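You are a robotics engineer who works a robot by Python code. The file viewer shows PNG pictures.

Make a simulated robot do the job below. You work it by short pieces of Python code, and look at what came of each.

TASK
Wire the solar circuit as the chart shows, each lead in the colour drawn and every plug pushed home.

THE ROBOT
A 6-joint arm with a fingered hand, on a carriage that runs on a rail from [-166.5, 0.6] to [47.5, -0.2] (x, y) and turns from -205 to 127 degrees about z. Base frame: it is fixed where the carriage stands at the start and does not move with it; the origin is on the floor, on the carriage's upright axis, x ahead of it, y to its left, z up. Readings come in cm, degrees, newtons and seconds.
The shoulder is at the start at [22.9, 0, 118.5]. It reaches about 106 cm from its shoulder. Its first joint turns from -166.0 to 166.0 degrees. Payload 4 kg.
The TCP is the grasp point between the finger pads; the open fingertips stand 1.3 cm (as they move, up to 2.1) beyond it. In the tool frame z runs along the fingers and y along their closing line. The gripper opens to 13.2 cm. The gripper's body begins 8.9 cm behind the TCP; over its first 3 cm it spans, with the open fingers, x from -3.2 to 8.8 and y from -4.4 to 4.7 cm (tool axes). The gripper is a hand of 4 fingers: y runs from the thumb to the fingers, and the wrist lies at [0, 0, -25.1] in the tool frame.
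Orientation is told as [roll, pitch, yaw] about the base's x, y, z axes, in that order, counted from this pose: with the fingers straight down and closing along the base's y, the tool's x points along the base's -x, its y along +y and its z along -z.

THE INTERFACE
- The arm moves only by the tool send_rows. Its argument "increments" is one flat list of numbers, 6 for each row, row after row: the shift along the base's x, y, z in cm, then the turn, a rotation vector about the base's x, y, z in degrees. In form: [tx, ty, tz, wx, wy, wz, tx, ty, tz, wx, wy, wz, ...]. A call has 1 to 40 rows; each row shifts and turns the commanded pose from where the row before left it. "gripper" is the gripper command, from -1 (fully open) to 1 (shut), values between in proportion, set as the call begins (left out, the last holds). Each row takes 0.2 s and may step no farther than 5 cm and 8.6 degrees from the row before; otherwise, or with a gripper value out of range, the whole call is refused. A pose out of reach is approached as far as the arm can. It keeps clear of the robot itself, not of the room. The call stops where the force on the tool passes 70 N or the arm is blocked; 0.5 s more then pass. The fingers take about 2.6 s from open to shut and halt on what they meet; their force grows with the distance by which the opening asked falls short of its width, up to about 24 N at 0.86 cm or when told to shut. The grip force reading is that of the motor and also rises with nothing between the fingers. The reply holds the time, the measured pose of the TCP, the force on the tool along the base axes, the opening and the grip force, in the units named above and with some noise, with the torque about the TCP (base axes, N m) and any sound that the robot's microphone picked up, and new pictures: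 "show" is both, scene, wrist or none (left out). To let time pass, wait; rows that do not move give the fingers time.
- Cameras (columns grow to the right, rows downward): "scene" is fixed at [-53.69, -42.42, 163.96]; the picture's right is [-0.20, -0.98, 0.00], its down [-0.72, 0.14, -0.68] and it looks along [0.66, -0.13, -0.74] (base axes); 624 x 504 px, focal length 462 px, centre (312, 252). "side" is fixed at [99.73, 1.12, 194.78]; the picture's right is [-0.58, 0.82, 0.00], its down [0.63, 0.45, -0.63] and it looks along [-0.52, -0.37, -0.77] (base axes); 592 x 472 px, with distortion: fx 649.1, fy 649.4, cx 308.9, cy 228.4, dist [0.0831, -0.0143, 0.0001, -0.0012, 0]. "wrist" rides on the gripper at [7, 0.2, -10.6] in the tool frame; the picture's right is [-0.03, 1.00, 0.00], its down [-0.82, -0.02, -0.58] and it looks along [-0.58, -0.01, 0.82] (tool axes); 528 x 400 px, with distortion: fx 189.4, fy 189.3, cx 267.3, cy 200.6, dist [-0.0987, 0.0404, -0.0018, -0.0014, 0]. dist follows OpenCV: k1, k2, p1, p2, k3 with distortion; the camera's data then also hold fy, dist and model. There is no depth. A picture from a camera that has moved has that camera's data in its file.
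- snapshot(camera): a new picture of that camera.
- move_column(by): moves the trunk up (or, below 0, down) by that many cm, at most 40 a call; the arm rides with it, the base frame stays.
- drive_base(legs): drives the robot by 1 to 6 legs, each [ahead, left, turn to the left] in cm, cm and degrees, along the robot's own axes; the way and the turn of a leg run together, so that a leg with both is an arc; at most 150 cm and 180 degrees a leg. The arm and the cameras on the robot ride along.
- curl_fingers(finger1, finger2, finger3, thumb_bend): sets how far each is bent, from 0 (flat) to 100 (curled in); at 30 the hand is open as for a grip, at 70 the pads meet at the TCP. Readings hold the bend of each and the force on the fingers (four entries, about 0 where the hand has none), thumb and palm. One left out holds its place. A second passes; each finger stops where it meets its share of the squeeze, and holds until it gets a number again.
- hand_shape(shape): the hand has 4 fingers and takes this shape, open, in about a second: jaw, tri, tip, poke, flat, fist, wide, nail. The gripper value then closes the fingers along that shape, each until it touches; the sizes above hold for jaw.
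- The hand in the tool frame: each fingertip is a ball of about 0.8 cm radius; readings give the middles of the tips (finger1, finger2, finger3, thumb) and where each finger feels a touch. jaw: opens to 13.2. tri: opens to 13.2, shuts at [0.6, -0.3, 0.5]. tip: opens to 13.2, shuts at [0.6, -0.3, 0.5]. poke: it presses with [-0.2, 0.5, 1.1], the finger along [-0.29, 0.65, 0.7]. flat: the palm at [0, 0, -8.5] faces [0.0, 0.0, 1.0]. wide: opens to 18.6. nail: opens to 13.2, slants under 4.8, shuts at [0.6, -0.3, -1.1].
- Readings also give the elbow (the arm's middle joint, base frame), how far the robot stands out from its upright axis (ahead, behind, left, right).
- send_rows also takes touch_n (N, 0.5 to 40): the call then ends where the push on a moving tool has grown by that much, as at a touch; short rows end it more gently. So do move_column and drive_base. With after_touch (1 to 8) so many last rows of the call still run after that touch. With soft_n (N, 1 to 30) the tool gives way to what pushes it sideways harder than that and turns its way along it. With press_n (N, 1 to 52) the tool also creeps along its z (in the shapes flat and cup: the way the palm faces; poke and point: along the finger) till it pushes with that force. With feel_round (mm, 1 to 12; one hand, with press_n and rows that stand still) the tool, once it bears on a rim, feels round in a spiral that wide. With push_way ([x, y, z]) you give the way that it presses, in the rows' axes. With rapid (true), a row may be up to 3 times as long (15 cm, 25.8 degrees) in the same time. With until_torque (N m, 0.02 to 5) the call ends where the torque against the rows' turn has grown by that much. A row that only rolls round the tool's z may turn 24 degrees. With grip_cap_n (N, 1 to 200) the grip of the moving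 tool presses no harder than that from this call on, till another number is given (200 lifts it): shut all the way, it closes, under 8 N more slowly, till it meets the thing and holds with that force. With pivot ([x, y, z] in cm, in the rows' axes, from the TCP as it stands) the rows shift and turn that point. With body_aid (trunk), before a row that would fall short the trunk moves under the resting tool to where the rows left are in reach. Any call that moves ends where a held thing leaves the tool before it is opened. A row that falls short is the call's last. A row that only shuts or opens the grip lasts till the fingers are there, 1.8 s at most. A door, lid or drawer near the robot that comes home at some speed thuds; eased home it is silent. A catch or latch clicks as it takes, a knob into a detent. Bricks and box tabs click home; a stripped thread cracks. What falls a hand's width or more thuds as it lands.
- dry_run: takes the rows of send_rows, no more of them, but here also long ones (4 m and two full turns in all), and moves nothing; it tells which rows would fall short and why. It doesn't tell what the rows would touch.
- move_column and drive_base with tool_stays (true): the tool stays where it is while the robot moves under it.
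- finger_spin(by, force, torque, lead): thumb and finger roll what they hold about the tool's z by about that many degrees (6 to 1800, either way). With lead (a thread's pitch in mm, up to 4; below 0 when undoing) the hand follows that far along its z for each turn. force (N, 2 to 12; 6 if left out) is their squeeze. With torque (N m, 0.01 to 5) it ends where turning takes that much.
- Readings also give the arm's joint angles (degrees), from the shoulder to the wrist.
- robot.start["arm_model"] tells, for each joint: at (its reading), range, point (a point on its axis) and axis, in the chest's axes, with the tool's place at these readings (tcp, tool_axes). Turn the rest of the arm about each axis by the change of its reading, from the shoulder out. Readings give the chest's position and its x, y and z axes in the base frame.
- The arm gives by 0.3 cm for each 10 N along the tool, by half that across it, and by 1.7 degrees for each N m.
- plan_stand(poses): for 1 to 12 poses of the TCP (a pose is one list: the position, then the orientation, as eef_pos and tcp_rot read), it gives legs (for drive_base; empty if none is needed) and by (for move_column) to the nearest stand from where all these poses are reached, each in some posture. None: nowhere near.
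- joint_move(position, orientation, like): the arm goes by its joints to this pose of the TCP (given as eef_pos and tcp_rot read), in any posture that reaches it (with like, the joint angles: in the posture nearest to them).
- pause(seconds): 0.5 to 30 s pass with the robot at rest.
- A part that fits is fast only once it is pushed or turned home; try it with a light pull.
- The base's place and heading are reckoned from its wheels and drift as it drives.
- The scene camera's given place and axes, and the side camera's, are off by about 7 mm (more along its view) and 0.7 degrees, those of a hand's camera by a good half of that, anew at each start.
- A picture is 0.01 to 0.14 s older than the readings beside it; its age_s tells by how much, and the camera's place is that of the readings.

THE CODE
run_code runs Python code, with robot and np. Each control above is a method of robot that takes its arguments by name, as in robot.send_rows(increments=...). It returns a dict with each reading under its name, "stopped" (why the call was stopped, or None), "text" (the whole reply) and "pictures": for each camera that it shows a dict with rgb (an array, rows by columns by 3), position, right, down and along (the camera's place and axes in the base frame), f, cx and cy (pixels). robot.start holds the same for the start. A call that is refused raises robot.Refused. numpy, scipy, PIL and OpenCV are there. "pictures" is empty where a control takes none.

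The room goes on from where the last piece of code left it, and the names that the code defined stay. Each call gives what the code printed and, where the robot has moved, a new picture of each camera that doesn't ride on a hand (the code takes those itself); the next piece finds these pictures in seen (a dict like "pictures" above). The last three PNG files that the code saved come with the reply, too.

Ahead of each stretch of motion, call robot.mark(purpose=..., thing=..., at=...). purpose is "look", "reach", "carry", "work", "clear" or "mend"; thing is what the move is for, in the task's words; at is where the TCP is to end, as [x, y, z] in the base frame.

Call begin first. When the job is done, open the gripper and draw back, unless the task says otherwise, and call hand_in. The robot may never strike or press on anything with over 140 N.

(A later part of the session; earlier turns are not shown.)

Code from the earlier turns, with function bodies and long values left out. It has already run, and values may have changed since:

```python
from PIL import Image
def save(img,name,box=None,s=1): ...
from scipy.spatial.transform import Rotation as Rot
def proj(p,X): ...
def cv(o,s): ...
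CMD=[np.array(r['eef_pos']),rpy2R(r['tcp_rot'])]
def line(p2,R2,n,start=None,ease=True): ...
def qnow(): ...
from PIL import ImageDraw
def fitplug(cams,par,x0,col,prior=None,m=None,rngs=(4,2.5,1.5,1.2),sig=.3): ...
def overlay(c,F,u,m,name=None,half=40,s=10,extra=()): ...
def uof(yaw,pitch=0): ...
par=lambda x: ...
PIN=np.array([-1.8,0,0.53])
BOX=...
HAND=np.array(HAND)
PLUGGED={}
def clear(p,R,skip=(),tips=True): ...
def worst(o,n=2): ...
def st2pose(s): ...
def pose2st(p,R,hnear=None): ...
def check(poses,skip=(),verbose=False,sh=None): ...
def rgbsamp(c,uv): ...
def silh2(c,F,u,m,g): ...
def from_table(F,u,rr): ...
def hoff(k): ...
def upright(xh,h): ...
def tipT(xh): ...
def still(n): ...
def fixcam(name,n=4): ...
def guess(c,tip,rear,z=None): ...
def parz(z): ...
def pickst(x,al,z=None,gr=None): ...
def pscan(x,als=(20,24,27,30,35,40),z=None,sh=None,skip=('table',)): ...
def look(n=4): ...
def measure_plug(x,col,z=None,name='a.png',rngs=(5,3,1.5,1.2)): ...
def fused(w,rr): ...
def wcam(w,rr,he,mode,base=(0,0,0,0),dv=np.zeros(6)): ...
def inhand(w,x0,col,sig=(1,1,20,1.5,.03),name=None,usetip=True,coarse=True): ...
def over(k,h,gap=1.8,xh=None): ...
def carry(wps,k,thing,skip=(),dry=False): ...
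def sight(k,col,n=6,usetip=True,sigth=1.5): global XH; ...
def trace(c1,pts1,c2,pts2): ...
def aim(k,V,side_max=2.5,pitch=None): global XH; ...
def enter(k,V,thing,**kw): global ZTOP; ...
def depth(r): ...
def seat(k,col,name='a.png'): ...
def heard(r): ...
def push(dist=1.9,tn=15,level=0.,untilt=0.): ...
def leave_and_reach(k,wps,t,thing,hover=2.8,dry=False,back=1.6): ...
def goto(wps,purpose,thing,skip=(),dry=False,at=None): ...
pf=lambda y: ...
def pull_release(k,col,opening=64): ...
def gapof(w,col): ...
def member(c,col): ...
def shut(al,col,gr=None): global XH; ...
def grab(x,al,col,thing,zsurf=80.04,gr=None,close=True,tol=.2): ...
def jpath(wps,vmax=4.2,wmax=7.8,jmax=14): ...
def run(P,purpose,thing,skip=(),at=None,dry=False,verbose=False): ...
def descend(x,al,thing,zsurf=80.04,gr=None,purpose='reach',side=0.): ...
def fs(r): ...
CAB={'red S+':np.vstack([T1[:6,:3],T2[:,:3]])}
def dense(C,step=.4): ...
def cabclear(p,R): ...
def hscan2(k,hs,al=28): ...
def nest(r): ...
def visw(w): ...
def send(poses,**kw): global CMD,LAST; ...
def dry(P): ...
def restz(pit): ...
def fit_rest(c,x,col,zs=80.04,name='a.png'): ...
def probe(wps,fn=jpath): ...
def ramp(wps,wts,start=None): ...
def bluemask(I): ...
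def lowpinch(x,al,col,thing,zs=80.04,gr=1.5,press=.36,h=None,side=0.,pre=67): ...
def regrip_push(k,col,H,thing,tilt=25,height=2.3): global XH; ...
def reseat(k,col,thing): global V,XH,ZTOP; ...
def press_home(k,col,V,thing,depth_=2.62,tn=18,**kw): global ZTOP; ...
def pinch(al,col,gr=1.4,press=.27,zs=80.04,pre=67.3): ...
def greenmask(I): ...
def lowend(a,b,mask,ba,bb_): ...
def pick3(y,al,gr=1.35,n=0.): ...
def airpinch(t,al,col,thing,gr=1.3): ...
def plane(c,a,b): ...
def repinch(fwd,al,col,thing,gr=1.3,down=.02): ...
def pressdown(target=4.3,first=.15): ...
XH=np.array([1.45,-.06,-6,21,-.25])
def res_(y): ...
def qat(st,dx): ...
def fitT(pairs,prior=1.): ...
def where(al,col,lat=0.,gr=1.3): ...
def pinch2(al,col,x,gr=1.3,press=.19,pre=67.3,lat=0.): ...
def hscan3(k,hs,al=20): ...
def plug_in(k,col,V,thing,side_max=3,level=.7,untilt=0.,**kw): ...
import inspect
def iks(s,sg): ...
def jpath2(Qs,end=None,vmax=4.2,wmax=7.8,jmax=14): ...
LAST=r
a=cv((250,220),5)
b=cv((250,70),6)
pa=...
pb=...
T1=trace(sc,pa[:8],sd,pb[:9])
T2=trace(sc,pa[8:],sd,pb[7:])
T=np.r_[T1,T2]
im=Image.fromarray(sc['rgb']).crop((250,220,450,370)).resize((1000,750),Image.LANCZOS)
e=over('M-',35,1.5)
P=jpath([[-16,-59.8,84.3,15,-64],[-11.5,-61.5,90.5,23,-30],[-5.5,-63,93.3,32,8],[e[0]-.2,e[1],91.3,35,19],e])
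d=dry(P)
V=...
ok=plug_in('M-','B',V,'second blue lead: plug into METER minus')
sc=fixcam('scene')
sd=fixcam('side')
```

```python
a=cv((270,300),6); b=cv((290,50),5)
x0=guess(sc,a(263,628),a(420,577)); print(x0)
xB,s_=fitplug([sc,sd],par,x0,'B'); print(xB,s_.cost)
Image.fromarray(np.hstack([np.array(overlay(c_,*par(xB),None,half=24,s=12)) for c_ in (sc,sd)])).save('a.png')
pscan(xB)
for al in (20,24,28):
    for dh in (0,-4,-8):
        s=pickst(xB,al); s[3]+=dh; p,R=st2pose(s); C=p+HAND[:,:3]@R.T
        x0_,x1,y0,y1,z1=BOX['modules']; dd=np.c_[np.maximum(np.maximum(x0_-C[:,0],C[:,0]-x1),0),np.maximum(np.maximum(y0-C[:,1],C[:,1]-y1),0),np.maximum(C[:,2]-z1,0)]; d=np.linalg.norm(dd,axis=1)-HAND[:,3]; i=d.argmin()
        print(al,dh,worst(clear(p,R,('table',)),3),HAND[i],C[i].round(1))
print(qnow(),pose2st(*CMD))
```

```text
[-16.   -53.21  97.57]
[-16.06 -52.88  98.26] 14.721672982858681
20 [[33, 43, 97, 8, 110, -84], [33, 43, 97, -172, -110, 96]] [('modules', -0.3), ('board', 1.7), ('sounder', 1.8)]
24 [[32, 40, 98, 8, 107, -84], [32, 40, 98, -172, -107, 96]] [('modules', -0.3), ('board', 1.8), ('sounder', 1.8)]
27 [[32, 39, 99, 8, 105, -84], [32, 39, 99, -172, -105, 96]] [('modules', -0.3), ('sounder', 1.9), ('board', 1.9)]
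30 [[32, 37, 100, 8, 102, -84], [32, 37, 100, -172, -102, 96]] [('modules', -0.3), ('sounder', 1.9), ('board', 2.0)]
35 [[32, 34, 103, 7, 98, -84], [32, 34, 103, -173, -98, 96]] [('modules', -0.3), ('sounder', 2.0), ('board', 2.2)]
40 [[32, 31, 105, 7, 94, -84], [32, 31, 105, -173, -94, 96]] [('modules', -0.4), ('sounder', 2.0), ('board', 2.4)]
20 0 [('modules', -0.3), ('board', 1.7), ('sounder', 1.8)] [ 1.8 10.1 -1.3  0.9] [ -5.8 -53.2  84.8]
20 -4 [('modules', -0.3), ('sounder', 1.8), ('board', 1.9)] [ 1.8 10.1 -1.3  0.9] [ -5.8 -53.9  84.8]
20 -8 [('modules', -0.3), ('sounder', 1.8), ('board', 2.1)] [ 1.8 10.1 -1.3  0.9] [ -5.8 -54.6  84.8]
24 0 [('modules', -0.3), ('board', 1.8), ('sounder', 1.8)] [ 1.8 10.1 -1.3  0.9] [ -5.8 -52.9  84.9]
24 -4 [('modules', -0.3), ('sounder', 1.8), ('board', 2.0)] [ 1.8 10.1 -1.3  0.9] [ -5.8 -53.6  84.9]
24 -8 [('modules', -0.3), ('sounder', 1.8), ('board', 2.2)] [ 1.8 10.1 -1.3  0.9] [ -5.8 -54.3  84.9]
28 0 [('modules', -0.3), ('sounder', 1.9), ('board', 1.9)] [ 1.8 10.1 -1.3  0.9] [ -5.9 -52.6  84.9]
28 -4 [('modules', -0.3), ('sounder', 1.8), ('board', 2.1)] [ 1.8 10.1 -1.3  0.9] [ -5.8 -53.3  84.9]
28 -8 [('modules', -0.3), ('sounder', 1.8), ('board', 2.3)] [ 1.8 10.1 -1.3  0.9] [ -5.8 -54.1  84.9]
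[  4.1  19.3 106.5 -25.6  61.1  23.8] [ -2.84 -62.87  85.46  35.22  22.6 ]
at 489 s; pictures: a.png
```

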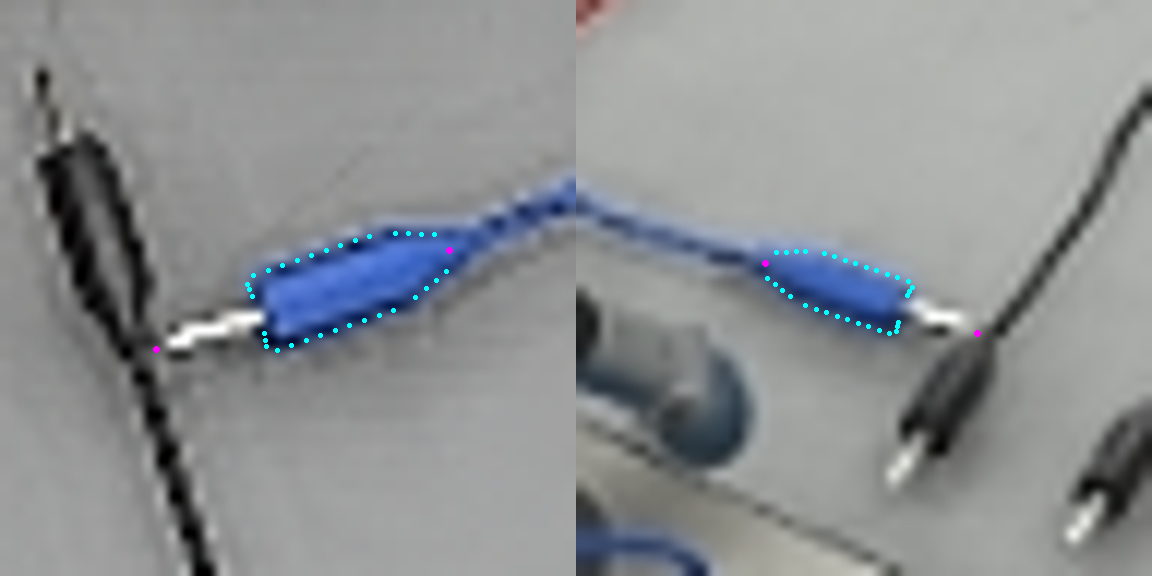

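```python
CAB['b2']=np.array([[-3.2,-63.3,87.6],[-3.8,-63.9,89.8],[-5.5,-66,90.5],[-8,-69.5,88.5],[-10.5,-73,85.5],[-12.5,-74,83.5],[-14,-71.5,82.3],[-14.3,-67.5,81.7],[-14.6,-63.5,81.5],[-15.5,-57,80.8]])
print(((proj(sc,CAB['b2'])-[269.5,299.5])*6).round())
hov=pickst(xB,22); hov[2]+=4
s=pose2st(*CMD); u=uof(s[3])
P=jpath([[*(s[:3]+u*1.1+[0,0,2.9]),35,22],[-4,-61,95,42,10],[-10.5,-57.5,95.5,68,-25],[-15.3,-54.8,89.5,92,-58],hov])
check(P,skip=('M-',),verbose=True); print([min((v[0],k) for k,v in cabclear(*p).items()) for p in P]); print(dry(P+line(P[-1][0]-[0,0,4.2],st2pose(pickst(xB,20))[1],3)[-1:]))
```

```text
[[540.  96.]
 [569.  69.]
 [649.  89.]
 [771. 172.]
 [885. 271.]
 [925. 352.]
 [861. 425.]
 [743. 464.]
 [624. 498.]
 [431. 571.]]
[ -2.13 -62.51  87.31  35.13  22.52] [  3  19 105 -25  64  24] [('plug M+', 0.9), ('fuse', 1.7)]
[ -2.29 -61.72  91.07  36.09  18.7 ] [  4  15 103 -20  66  18] [('plug M+', 3.8), ('plug FB', 3.9)]
[ -3.4  -61.23  94.4   39.88  12.72] [  8  10 103 -14  68   7] [('plug FB', 6.4), ('plug M+', 7.2)]
[ -4.65 -60.75  94.82  44.09   7.13] [ 11   9 102  -8  70  -4] [('plug FB', 6.6), ('plug M+', 7.2)]
[ -5.88 -60.24  94.55  47.96   0.94] [ 15   9 102  -2  72 -13] [('plug M+', 6.3), ('plug FB', 6.5)]
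[ -7.03 -59.72  94.46  51.87  -5.68] [ 19   9 102   4  75 -23] [('plug M+', 6.1), ('plug FB', 7.0)]
[ -8.07 -59.18  94.58  55.91 -12.25] [ 23   9 102   9  78 -32] [('plug M+', 6.5), ('plug FB', 8.1)]
[ -9.05 -58.61  94.91  60.29 -18.32] [ 27  10 102  13  82 -41] [('plug M+', 7.5), ('plug FB', 9.6)]
[-10.07 -57.87  95.34  65.52 -23.41] [ 30  10 101  16  86 -49] [('plug M+', 9.0), ('plug FB', 11.3)]
[-11.16 -56.93  95.52  71.72 -27.51] [ 31  11 101  16  91 -57] [('plug M+', 10.2), ('sounder', 12.6)]
[-12.17 -56.18  94.97  77.01 -32.78] [ 32  14 100  16  95 -62] [('plug M+', 10.8), ('plug N-', 11.8)]
[-13.09 -55.62  94.04  81.47 -38.81] [ 33  17  99  15 100 -67] [('plug N-', 10.8), ('plug M+', 11.0)]
[-13.93 -55.23  92.85  85.38 -45.24] [ 33  21  98  14 104 -71] [('plug N-', 10.0), ('modules', 10.1)]
[-14.69 -54.97  91.34  88.91 -51.89] [ 34  25  98  13 108 -75] [('modules', 8.8), ('sounder', 8.9)]
[-15.35 -54.78  89.3   92.28 -58.53] [ 34  30  97  12 111 -79] [('modules', 7.1), ('sounder', 7.3)]
[-15.73 -54.43  86.45  96.2  -64.88] [ 33  35  97  10 112 -82] [('modules', 4.7), ('sounder', 4.8)]
[-15.87 -54.17  84.84  98.26 -68.  ] [ 32  38  96   8 113 -84] [('sounder', 3.5), ('modules', 3.7)]
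rows 17 margin 2.0 max step 11.0 min|J5| 64.0 end [ 32  38  96   8 113 -84] [('plug M+', 0.9), ('fuse', 1.7), ('sounder', 1.8)]
[(-0.7, 'y2'), (-0.7, 'y2'), (3.2, 'y2'), (4.1, 'y2'), (4.4, 'b2'), (4.9, 'b2'), (5.4, 'b2'), (6.3, 'b2'), (7.4, 'b2'), (8.6, 'b2'), (9.1, 'b2'), (8.8, 'b2'), (8.4, 'b2'), (7.8, 'b2'), (6.3, 'b2'), (3.8, 'b2'), (2.7, 'b2')]
['every row is in reach']
at 489 s; pictures: scene, side
```

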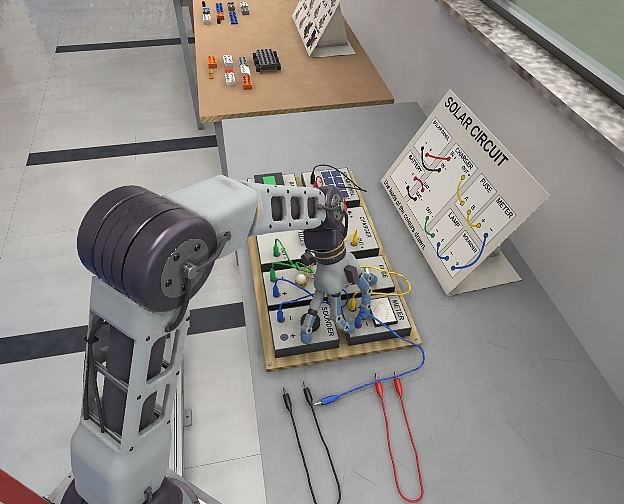

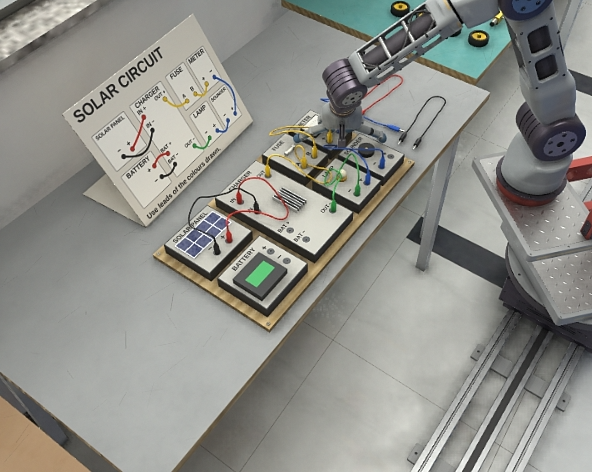

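```python
hov=pickst(xB,25); hov[2]+=4
P=jpath([[*(s[:3]+u*1.1+[0,0,2.9]),35,22],[-4,-61,95,42,10],[-10.5,-57.5,95,68,-24],[-15.3,-54.8,89,92,-55],hov])
d=dry(P); print(d)
if d==['every row is in reach'] and run(P,'reach','free plug of the second blue lead',skip=('M-',),at=st2pose(pickst(xB,20))[0]):
    xB=measure_plug(xB,'B'); w,c=look(); out=fit_rest(c,xB,'B',name='b.png'); save(w['rgb'],'c.png',None,2)
```

```text
['every row is in reach']
rows 17 margin 4.0 max step 10.0 min|J5| 63.0 end [ 32  36  97   8 111 -83] [('plug M+', 0.8), ('fuse', 1.7), ('sounder', 1.8)]
{'time': 492.9, 'stopped': None, 'contact_force': [0.8, -0.3, 0.2], 'grip_force': 0.0, 'joint angles': [32.8, 36.0, 0.0, 97.8, 8.1, 110.7, -83.4]}
plug [-16.01 -53.07  97.6 ] cost 2.9
[(np.float64(3.2), 0, [-16.01, -53.06, 97.6]), (np.float64(4.7), -4, [-16.0, -53.09, 97.5]), (np.float64(5.6), -8, [-16.0, -53.12, 97.51]), (np.float64(9.0), -12, [-16.0, -53.15, 97.56]), (np.float64(13.1), -16, [-15.99, -53.2, 97.56])]
at 493 s; pictures: scene, side, a.png, b.png, c.png
```

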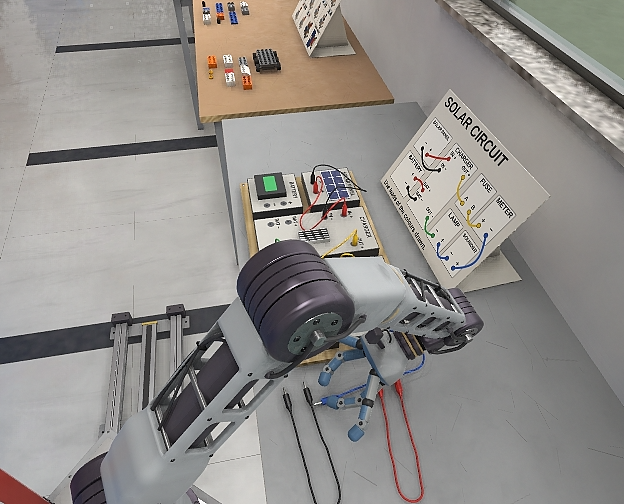

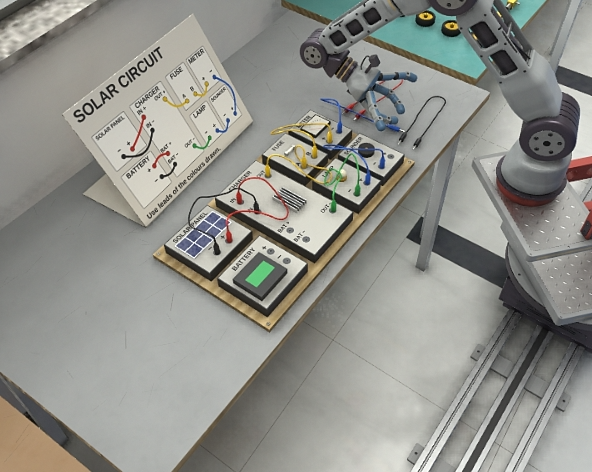

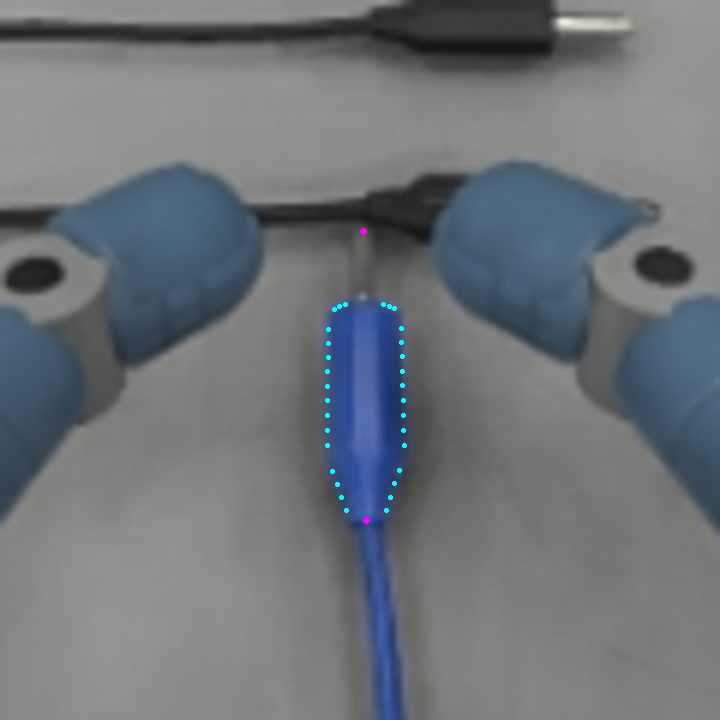

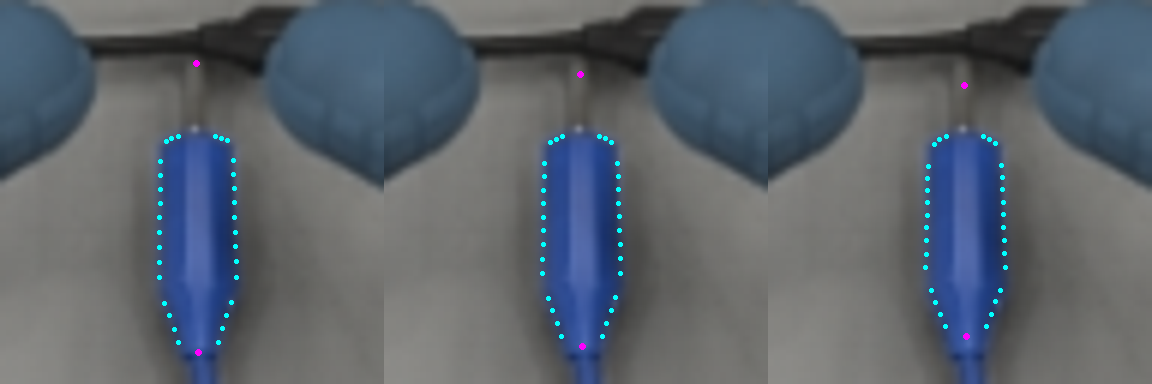

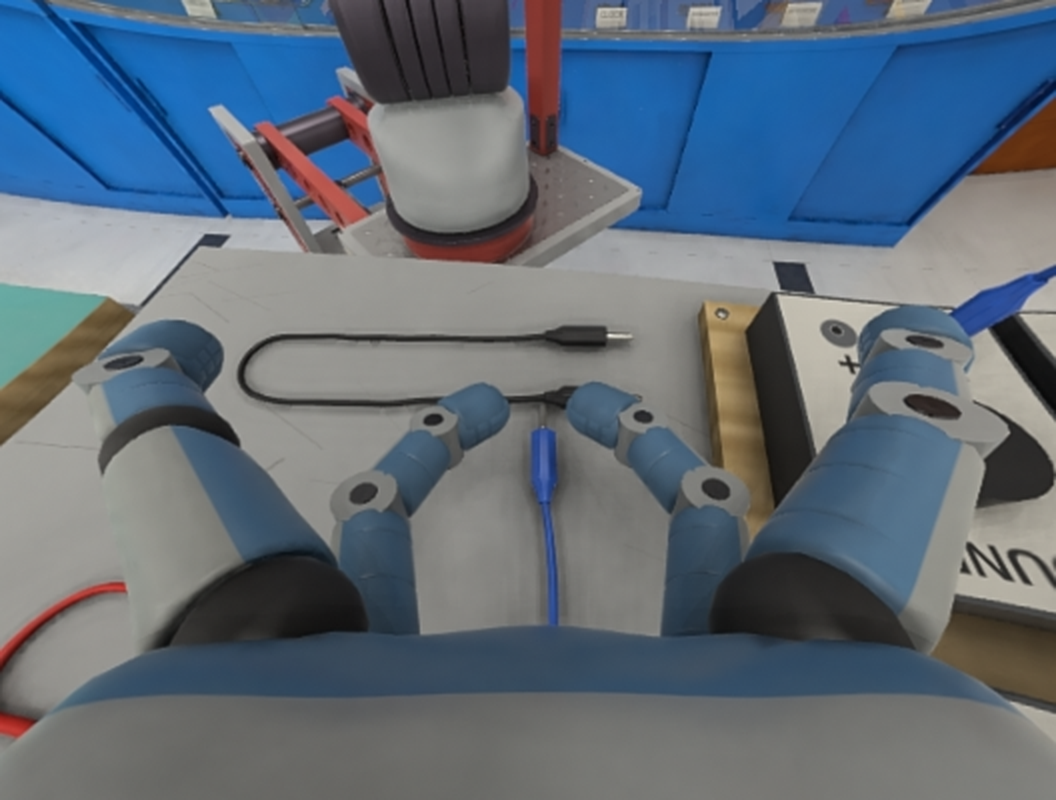

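```python
def descend2(x,al,thing,roll=0.,side=0.,gr=1.3,zsurf=80.04):
    t=pickst(x,al,zsurf,gr); p,R=st2pose(t); pin=p+R@PIN; R=Rot.from_rotvec(np.radians(roll)*uof(x[2])).as_matrix()@R; p=pin-R@PIN+st2pose(t)[1][:,1]*side
    print(worst(clear(p,R,('table',)),3))
    robot.mark(purpose='reach',thing=thing,at=list(map(float,p)))
    w=robot.snapshot(camera='wrist')['pictures']['wrist']; pf_,Rf=fused(w,LAST)
    p=CMD[0]+p-pf_; R=R@Rf.T@CMD[1]
    dz=CMD[0][2]-p[2]; top=min(1.2,dz*.5); n=max(2,int(np.ceil((dz-top)/.5)))
    P=line(p+[0,0,top],R,n,ease=False)+[(p+[0,0,h],R) for h in (.8,.45,.25,.1,-.05,-.18,-.25) if h<top]
    d=dry(P)
    if d!=['every row is in reach']: print(d); return None
    r=send(P+[P[-1]],touch_n=1.8); w=robot.snapshot(camera='wrist')['pictures']['wrist']; pm,Rm=fused(w,r); zp_=(pm+Rm@PIN)[2]-zsurf
    print('touch',r['stopped'] is not None,'pinch over surface',round(zp_,2),r['contact_force'],r['finger forces'],r.get('touch')); return zp_
xB=np.array([-16.01,-53.06,97.6])
zp=descend2(xB,20,'free plug of the second blue lead',roll=-3)
if zp is not None: xw=where(20,'B')
```

```text
[('modules', 0.2), ('board', 1.8), ('sounder', 2.0)]
touch True pinch over surface 0.9 [-0.3, -0.4, 0.2] [0.1, 0.1, 0.9, 0.0, 0.0, 0.0] [None, None, [-2.36, -1.75, 1.05], None]
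plug between the fingers [ 1.3  -0.07 -0.52 20.26 -0.24] 7.2
at 496 s; pictures: scene, side, a.png
```

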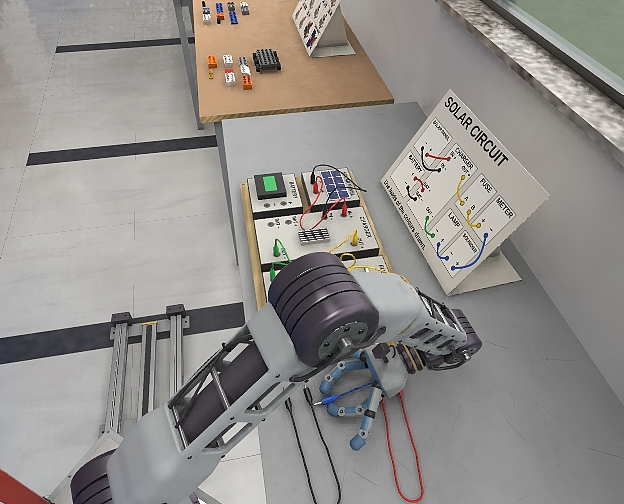

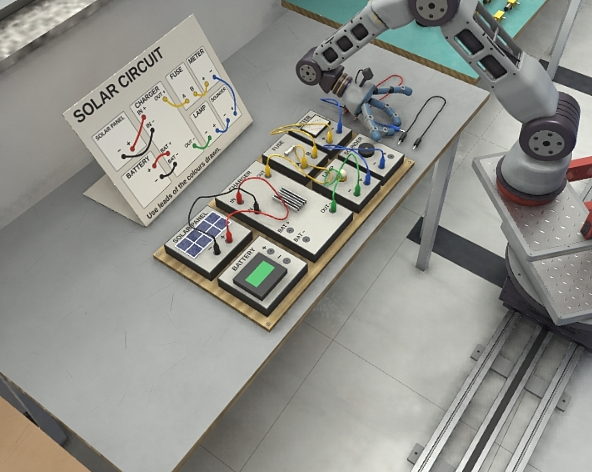

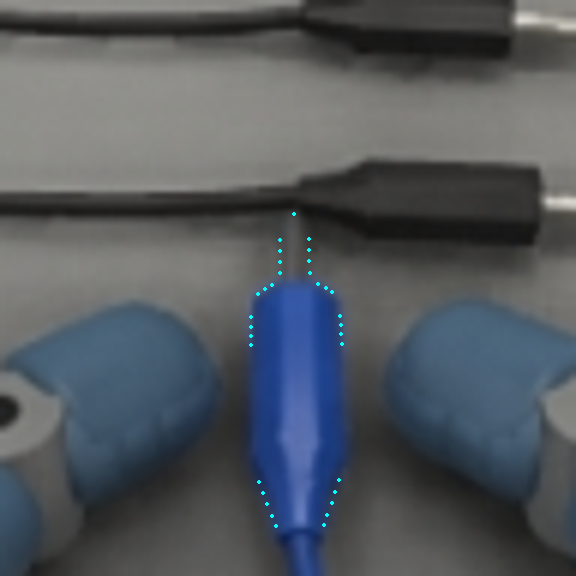

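```python
ok=pinch2(20,'B',xw,press=.25); print(ok,nest(LAST),LAST['finger forces'],LAST.get('touch')); XH[4]=-.22
hscan3('N+',(-45,-38,30,35,40,45),al=22)
```

```text
light (497.6, [0.2, -0.2, 0.4], [0.1, 0.2], [[-1.91, 0.91, 0.49], [-1.82, -1.8, 0.46]], [None, [-2.1, -1.29, 0.6]], [69.0, 64.0])
Traceback (most recent call last):
  File "code211", line 1, in <module>
    ok=pinch2(20,'B',xw,press=.25); print(ok,nest(LAST),LAST['finger forces'],LAST.get('touch')); XH[4]=-.22
  File "code176", line 9, in pinch2
    d=press+up-.08; r=send([(c0[0]-[0,0,d*i/2],c0[1]) for i in (1,2,2,2)]); f=r['mean force'][2]; print('pressed',r['mean force'],fs(r))
                                                                              ~^^^^^^^^^^^^^^
KeyError: 'mean force'
at 499 s; pictures: scene, side
```

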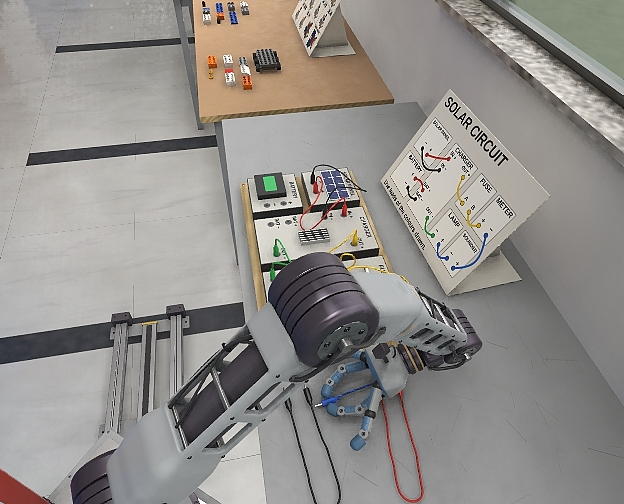

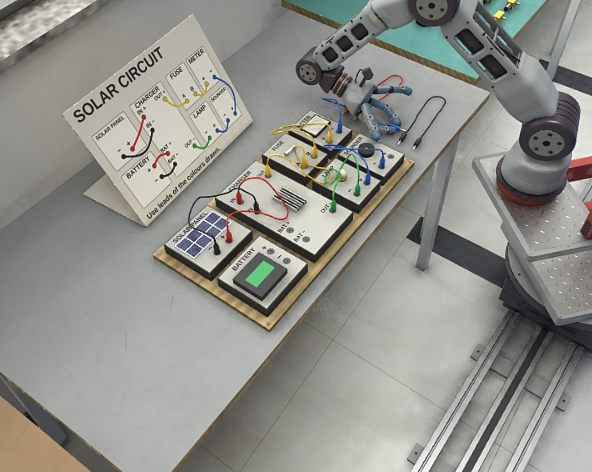

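```python
print(LAST['text'])
w,c=look(2); pm,Rm=w['fz']; print(pose2st(pm,Rm)); save(w['rgb'],'b.png',(150,130,390,330),4)
xw=where(20,'B',lat=-.4)
```

```text
time: 499.0
eef_pos: [-15.97, -54.3, 82.76]
tcp_rot: [8.2, 69.9, -74.5]
contact_force: [0.3, -0.2, 1.2]
torque: [0.0, 0.03, 0.0]
width: 18.8
grip_force: 0.8
shape: fingers
bend: [2.0, 70.0, 64.0, 0.0]
finger forces: [0.0, 0.3, 0.9, 0.0, 0.0, 0.1]
fingertips: [[1.84, 10.29, -1.3], [-1.82, 0.82, 0.33], [-1.77, -1.79, 0.37], [1.82, -10.0, -1.4]]
touch: [-, [-1.79, 0.15, 0.29], [-2.28, -1.58, 0.65], -]
joint angles: [33.5, 42.7, 0.0, 96.3, 9.2, 110.6, -86.6]
elbow: [-20.55, -51.08, 117.05]
joints allow a turn about the tool's z of: [250.0, -80.0]
trunk travel left (down, up): [-20.0, 42.8]
robot x, y, heading: [-53.52, 0.34, -40.9]
stands out: [102.9, 111.9, 90.4, 98.1]
chest position: [-29.4, -20.63, 88.73]
chest axes: [[0.7587, -0.6515, 0.0], [0.6515, 0.7587, 0.0], [0.0, 0.0, 1.0]]
stopped in row 3: the held thing left the tool; the commanded pose is now the measured one
[-15.86 -54.36  80.91  97.8  -70.07]
plug between the fingers [ 1.12  0.15 14.17 19.76 -0.24] 8.4
at 504 s; pictures: b.png, a.png
```

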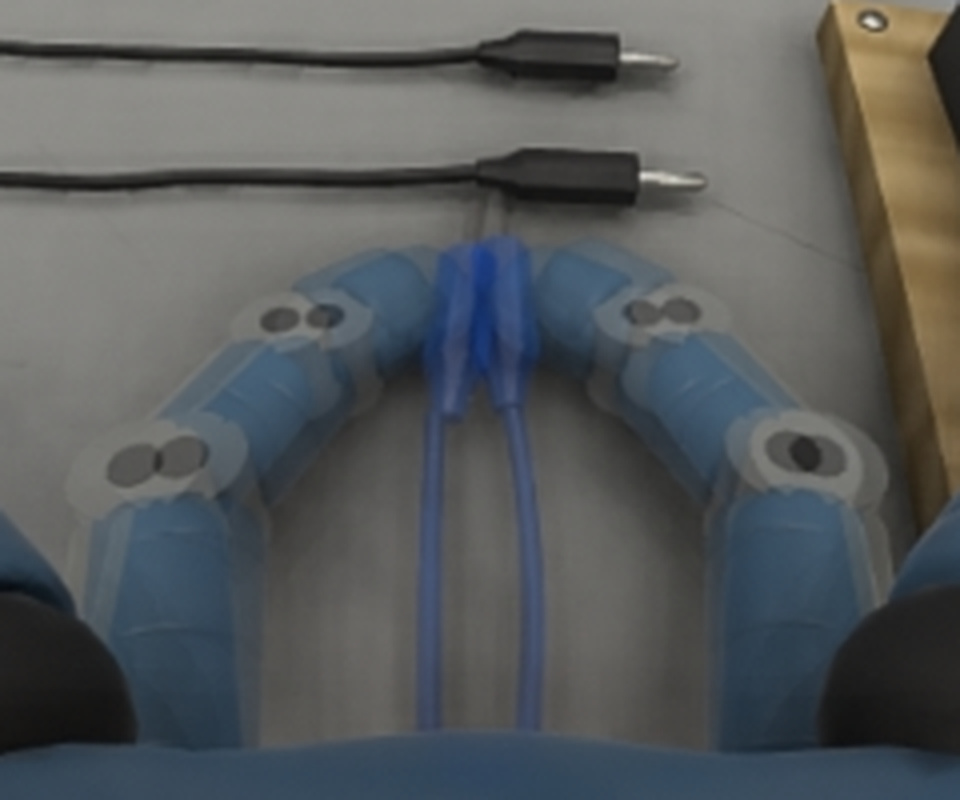

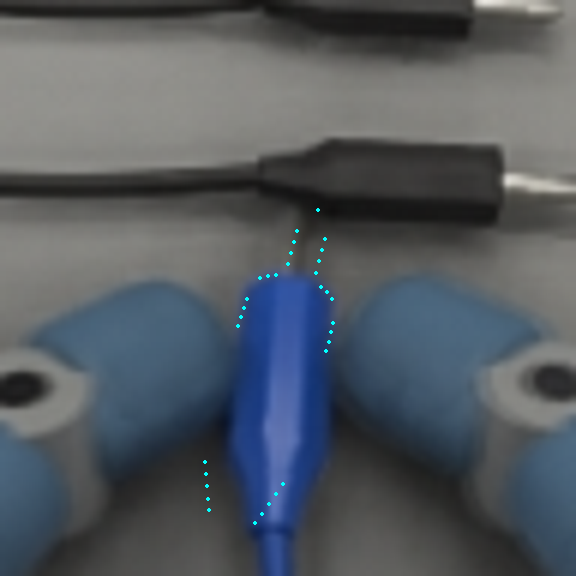

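```python
ims=[]
for i in range(3):
    r=robot.snapshot(camera='wrist'); w=r['pictures']['wrist']; print({k:r.get(k) for k in ('time','bend','finger forces','fingertips','touch')}); ims.append(np.array(Image.fromarray(w['rgb']).crop((210,160,330,280)).resize((480,480),Image.LANCZOS)))
Image.fromarray(np.hstack(ims)).save('a.png')
```

```text
{'time': None, 'bend': None, 'finger forces': None, 'fingertips': None, 'touch': None}
{'time': None, 'bend': None, 'finger forces': None, 'fingertips': None, 'touch': None}
{'time': None, 'bend': None, 'finger forces': None, 'fingertips': None, 'touch': None}
at 504 s; pictures: a.png
```

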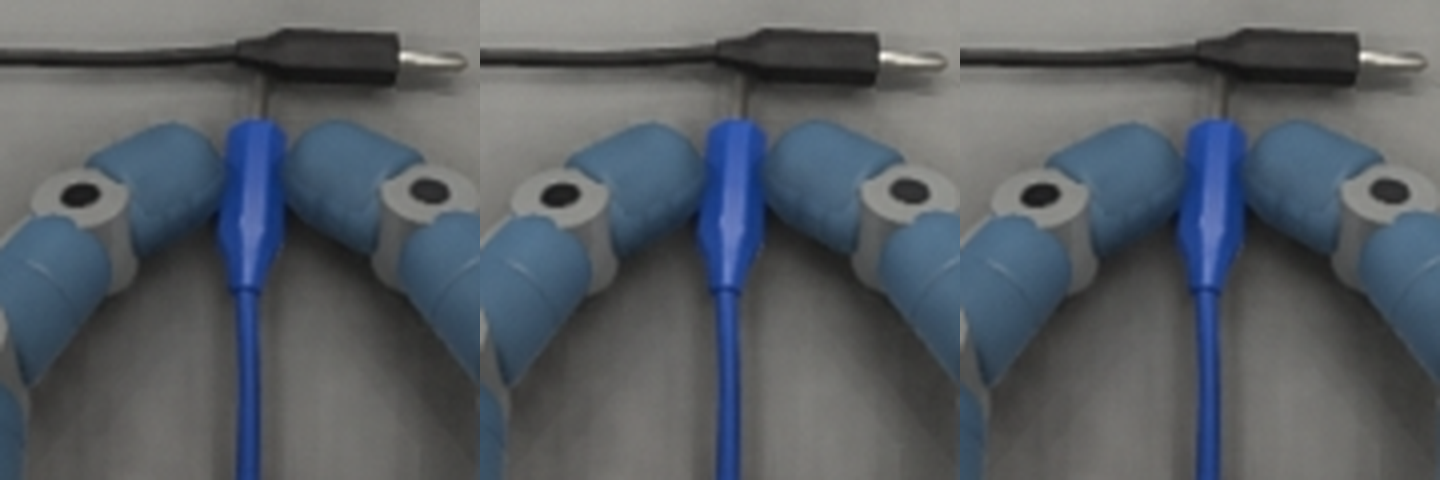

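```python
xw=where(20,'B',lat=.2,gr=1.15); w,c=look(2); print(pose2st(*w['fz']),pose2st(*CMD))
```

```text
plug between the fingers [ 1.1   0.29  4.48 19.81 -0.25] 5.9
[-15.86 -54.36  80.92  97.8  -70.07] [-15.86 -54.4   80.89  97.79 -70.09]
at 504 s; pictures: a.png
```

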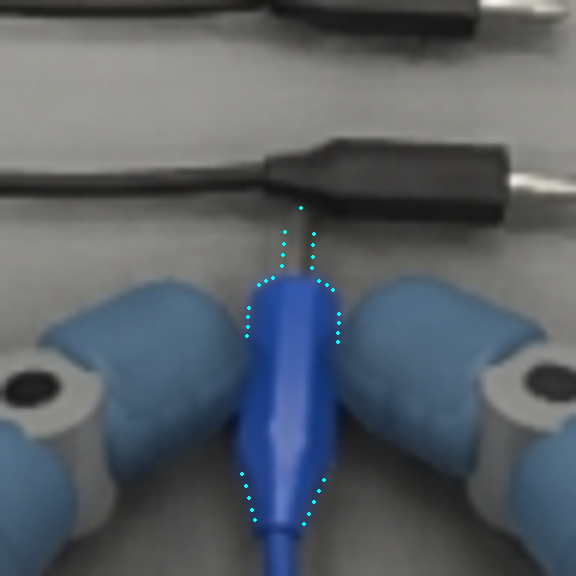

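```python
robot.mark(purpose='mend',thing='free plug of the second blue lead: square the pinch',at=list(map(float,CMD[0])))
r=robot.curl_fingers(finger2=65,finger3=65); LAST=r; print(fs(r))
xw=where(20,'B',lat=.25,gr=1.1)
```

```text
(505.0, [-0.7, 0.0, 2.1], [0.0, 2.2], [[-1.81, 1.66, 0.55], [-1.76, -1.27, 0.72]], [None, [-2.43, -1.34, 1.52]], [65.0, 66.0])
plug between the fingers [ 0.92  0.07  8.72 19.54 -0.25] 4.8
at 505 s; pictures: scene, side, a.png
```

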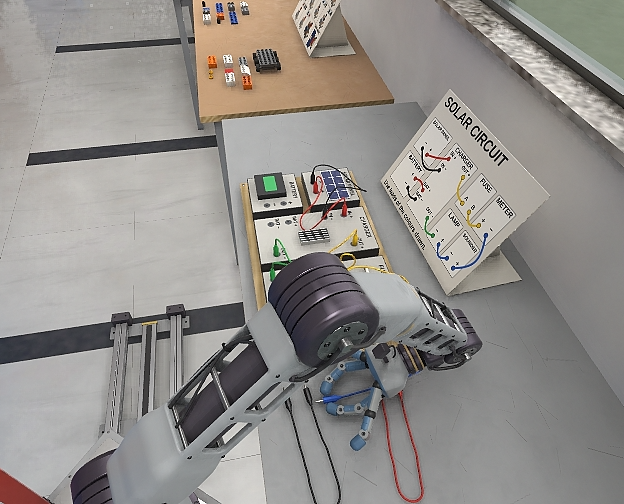

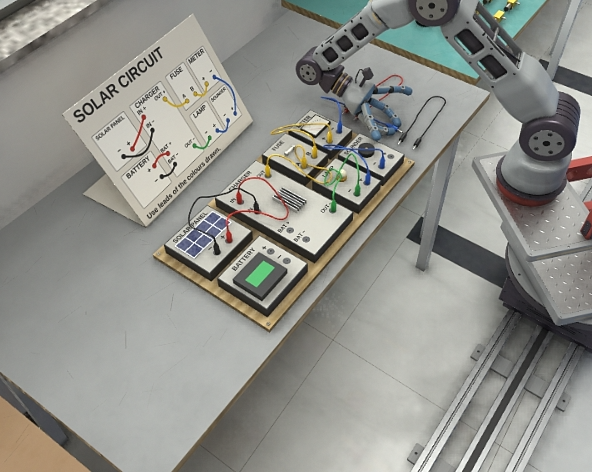

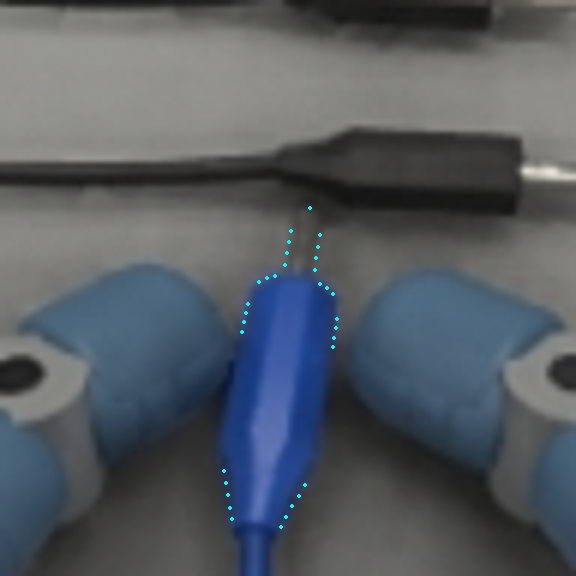

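```python
p0,R0=CMD; pin=p0+R0@PIN; s=pose2st(p0,R0); R1=Rot.from_rotvec([0,0,np.radians(-7.5)]).as_matrix()@R0
pin1=pin-uof(s[3]-7.5)*.4+[0,0,.15]
Rh=Rot.from_matrix(np.array([R0,R1])).mean().as_matrix()
r=send([(p0+[0,0,.17],R0),((pin+pin1)/2+[0,0,.09]-Rh@PIN,Rh),(pin1-R1@PIN,R1),(pin1-R1@PIN,R1)]); print(r['stopped'],fs(r))
xw=where(20,'B',lat=0,gr=1.3); w,c=look(1); print(pose2st(*w['fz']),worst(clear(*w['fz'],('table',))))
```

```text
None (506.0, [-0.5, 1.3, -0.5], [0.0, 0.0], [[-1.81, 1.66, 0.55], [-1.86, -1.59, 0.61]], [None, None], [65.0, 65.0])
plug between the fingers [ 1.13  0.16 -7.23 19.88 -0.25] 5.8
[-15.   -52.14  83.59  59.41 -91.83] [('modules', -0.3), ('board', -0.2)]
at 506 s; pictures: scene, side, a.png
```

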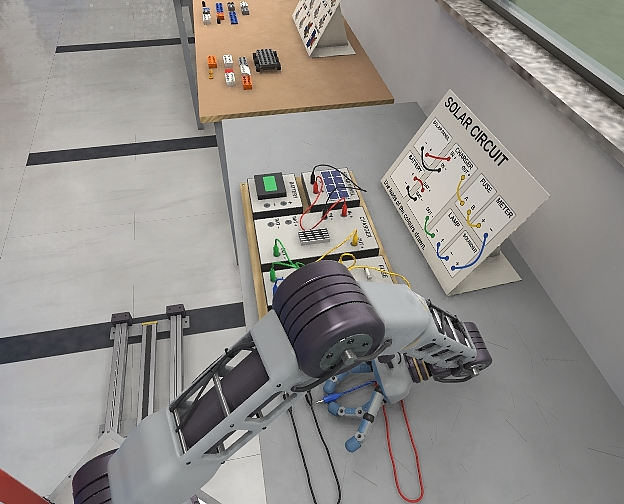

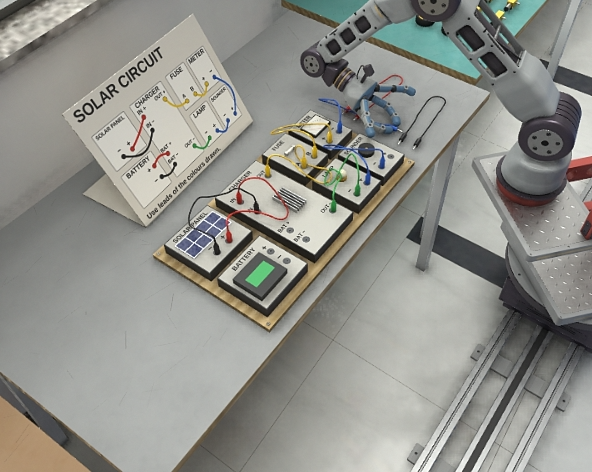

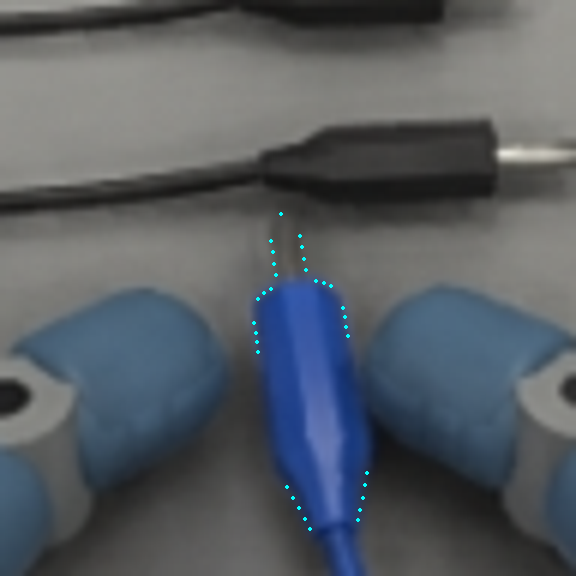

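```python
p0,R0=CMD; pin=p0+R0@PIN; s=pose2st(p0,R0); R1=Rot.from_rotvec([0,0,np.radians(6.5)]).as_matrix()@R0
pin1=pin-uof(s[3]+6.5)*.2+R0[:,1]*[.12,.12,0]
Rh=Rot.from_matrix(np.array([R0,R1])).mean().as_matrix()
r=send([((pin+pin1)/2-Rh@PIN,Rh),(pin1-R1@PIN,R1),(pin1-R1@PIN,R1)]); print(r['stopped'],fs(r))
xw=where(20,'B',lat=0,gr=1.3); w,c=look(2); print(pose2st(*w['fz']),pose2st(*CMD),worst(clear(*w['fz'],('table',))))
```

```text
None (507.0, [0.4, -0.2, -0.8], [0.0, 0.1], [[-1.81, 1.66, 0.55], [-1.86, -1.59, 0.61]], [None, None], [65.0, 65.0])
plug between the fingers [ 1.38  0.11 -0.42 19.36 -0.25] 11.0
[-15.11 -52.31  83.38  62.21 -89.09] [-15.72 -55.    81.04  96.79 -70.09] [('board', -0.7), ('modules', -0.6)]
at 507 s; pictures: scene, side, a.png
```

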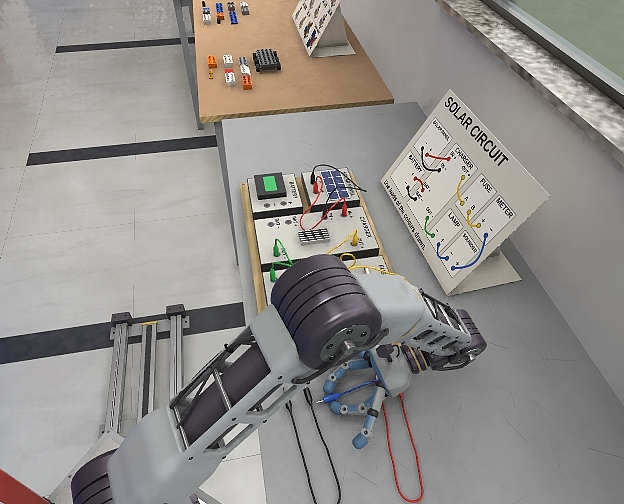

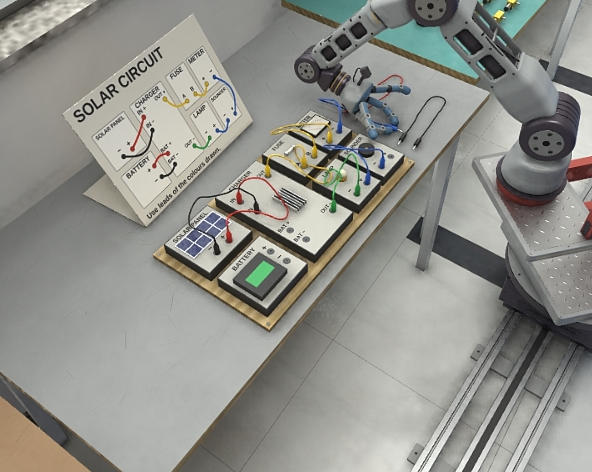

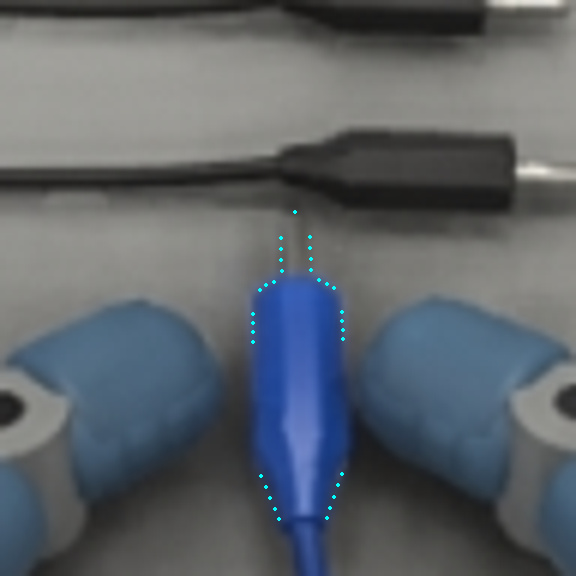

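```python
import types
mine=set('a b c d e s u w x p R P W T T1 T2 pin pin1 ey ex t r q i im out hov tg c0 f k v ims ext qe dh dx dy al h C dd x0 x1 y0 y1 z1 nm col pa pb pw wv Qs s0 ok zp pm Rm pf_ Rf p0 R0 R1 Rh'.split())
import dis
def gl(co):
    o={i.argval for i in dis.get_instructions(co) if i.opname=='LOAD_GLOBAL'}
    for k_ in co.co_consts:
        if isinstance(k_,types.CodeType): o|=gl(k_)
    return o
for n_,f_ in list(globals().items()):
    if isinstance(f_,types.FunctionType) and f_.__globals__ is globals():
        z_=gl(f_.__code__)&mine
        if z_: print(n_,z_)
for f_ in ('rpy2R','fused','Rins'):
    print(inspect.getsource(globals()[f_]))
```

```text
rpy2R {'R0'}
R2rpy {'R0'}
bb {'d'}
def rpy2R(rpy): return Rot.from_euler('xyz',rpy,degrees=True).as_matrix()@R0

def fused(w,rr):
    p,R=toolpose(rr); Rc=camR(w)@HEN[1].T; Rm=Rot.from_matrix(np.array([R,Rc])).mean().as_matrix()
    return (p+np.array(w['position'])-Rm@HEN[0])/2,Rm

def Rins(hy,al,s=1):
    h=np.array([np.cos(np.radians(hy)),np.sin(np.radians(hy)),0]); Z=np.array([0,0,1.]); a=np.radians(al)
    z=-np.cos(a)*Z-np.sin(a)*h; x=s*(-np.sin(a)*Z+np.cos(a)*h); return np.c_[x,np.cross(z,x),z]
at 507 s; pictures: none, as the robot has not moved
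```

```python
R0=np.diag([-1.,1,-1])
w,c=look(2); print(pose2st(*w['fz']),pose2st(*CMD),worst(clear(*w['fz'],('table',))))
robot.mark(purpose='reach',thing='free plug of the second blue lead',at=list(map(float,CMD[0]-[0,0,.2])))
r=robot.curl_fingers(finger2=67.2,finger3=67.2); LAST=r; print('light',fs(r))
if abs(r['fingertips'][1][1]+r['fingertips'][2][1])<.5:
    cc=[CMD[0].copy(),CMD[1].copy()]; r=send([(cc[0]-[0,0,.36*i/2],cc[1]) for i in (1,2,2,2)]); print('pressed',r['stopped'],r.get('mean force'),fs(r),r['finger forces'])
    if not r['stopped']:
        if r['mean force'][2]<2.6:
            r=send([(CMD[0]-[0,0,float(np.clip((4.2-r['mean force'][2])/30,.05,.13))],CMD[1])]*3); print('pressed',r.get('mean force'),fs(r))
        XH[3]=20; ok=shut(20,'B',1.35); print(fs(LAST),nest(LAST))
```

```text
[-15.54 -55.01  81.02  96.77 -70.02] [-15.72 -55.    81.04  96.79 -70.09] [('modules', 0.4), ('sounder', 1.7)]
light (507.8, [0.3, -0.6, 0.1], [0.2, 0.2], [[-1.77, 1.3, 0.52], [-1.83, -1.31, 0.61]], [None, None], [67.0, 67.0])
pressed None [-1.13, -0.67, 5.92] (509.1, [-1.5, -0.4, 7.4], [0.5, 8.1], [[-1.77, 1.3, 0.52], [-1.81, -1.27, 0.6]], [[-1.74, 0.6, 0.51], [-2.28, -1.2, 1.27]], [67.0, 67.0]) [0.0, 0.5, 8.1, 0.0, 0.1, 0.0]
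[0.0, 5.7, 12.7, 0.1, 0.1, 0.0] [[-1.77, 1.13, 0.56], [-1.78, -1.19, 0.49]] [None, [-1.87, 0.53, 0.48], [-2.08, -0.9, 1.04], None]
in hand [ 1.43 -0.12  0.67 20.11 -0.25] 3.0
(510.4, [-2.3, 0.1, 7.5], [5.7, 12.7], [[-1.77, 1.13, 0.56], [-1.78, -1.19, 0.49]], [[-1.87, 0.53, 0.48], [-2.08, -0.9, 1.04]], [69.0, 67.0]) (-0.7, 2.32)
at 510 s; pictures: scene, side, a.png
```

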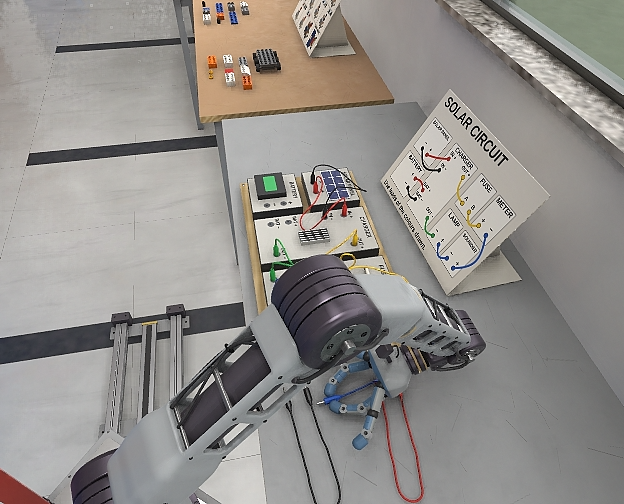

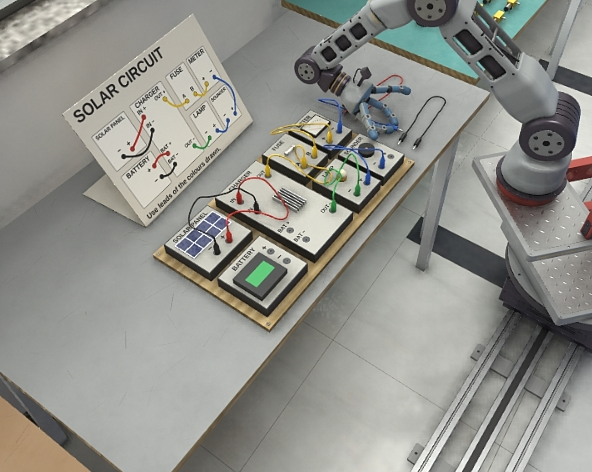

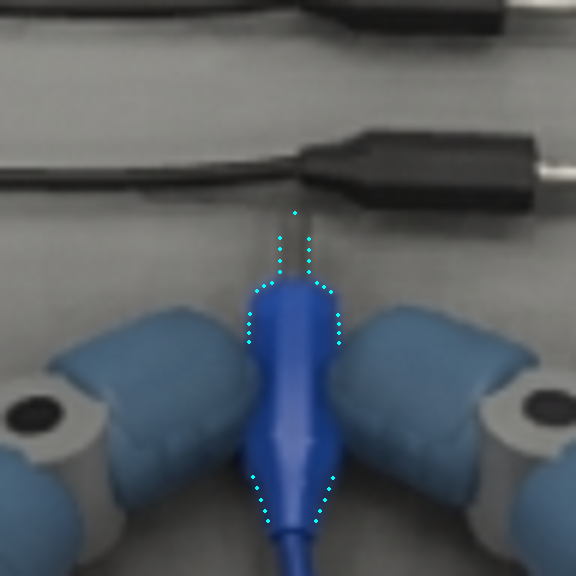

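```python
XH[4]=-.22; XH[1]=0; e=over('N+',37,1.5); s=pose2st(*CMD)
P=jpath([[s[0],s[1]+.2,84,95,-63],[-13.5,-53.5,90,78,-35],[-7,-50.2,93.5,52,3],[e[0]-.3,e[1]-.2,91.6,38,18.5],e])
print([min((v[0],k) for k,v in cabclear(*p).items() if k!='b2') for p in P]); d=dry(P); print(d)
if d==['every row is in reach'] and run(P,'carry','second blue lead: plug to SOUNDER plus',skip=('table','N+')):
    print(nest(LAST)); V=sight('N+','B',n=2,sigth=2.5)
```

```text
[(7.4, 'y2'), (6.9, 'blue'), (6.4, 'blue'), (6.1, 'blue'), (6.1, 'blue'), (6.4, 'blue'), (6.4, 'blue'), (6.0, 'blue'), (5.5, 'blue'), (5.2, 'blue'), (5.3, 'blue'), (5.3, 'blue'), (4.3, 'blue'), (3.2, 'blue'), (1.6, 'blue'), (0.4, 'blue')]
['every row is in reach']
rows 16 margin 5.0 max step 14.0 min|J5| 64.0 end [-10   5 120 -21  64  33] [('modules', 1.6), ('sounder', 2.1), ('plug N-', 2.3)]
{'time': 514.1, 'stopped': None, 'contact_force': [1.0, 0.2, 0.8], 'grip_force': 6.2, 'joint angles': [-9.5, 4.7, 0.0, 120.3, -20.7, 64.0, 32.4]}
(-0.16, 2.21)
in hand [ 1.43  0.    0.67 20.11 -0.22] -> [ 1.38 -0.06  0.4  22.   -0.23] 5.1 disc (array([0.11, 0.04, 0.  ]), 0.009, 0.815)
hole [-0.12  0.12  0.  ] 0.81 before [[-0.12, 0.08, 0.79, 18.69]]
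at 515 s; pictures: scene, side, a.png, b.png
```

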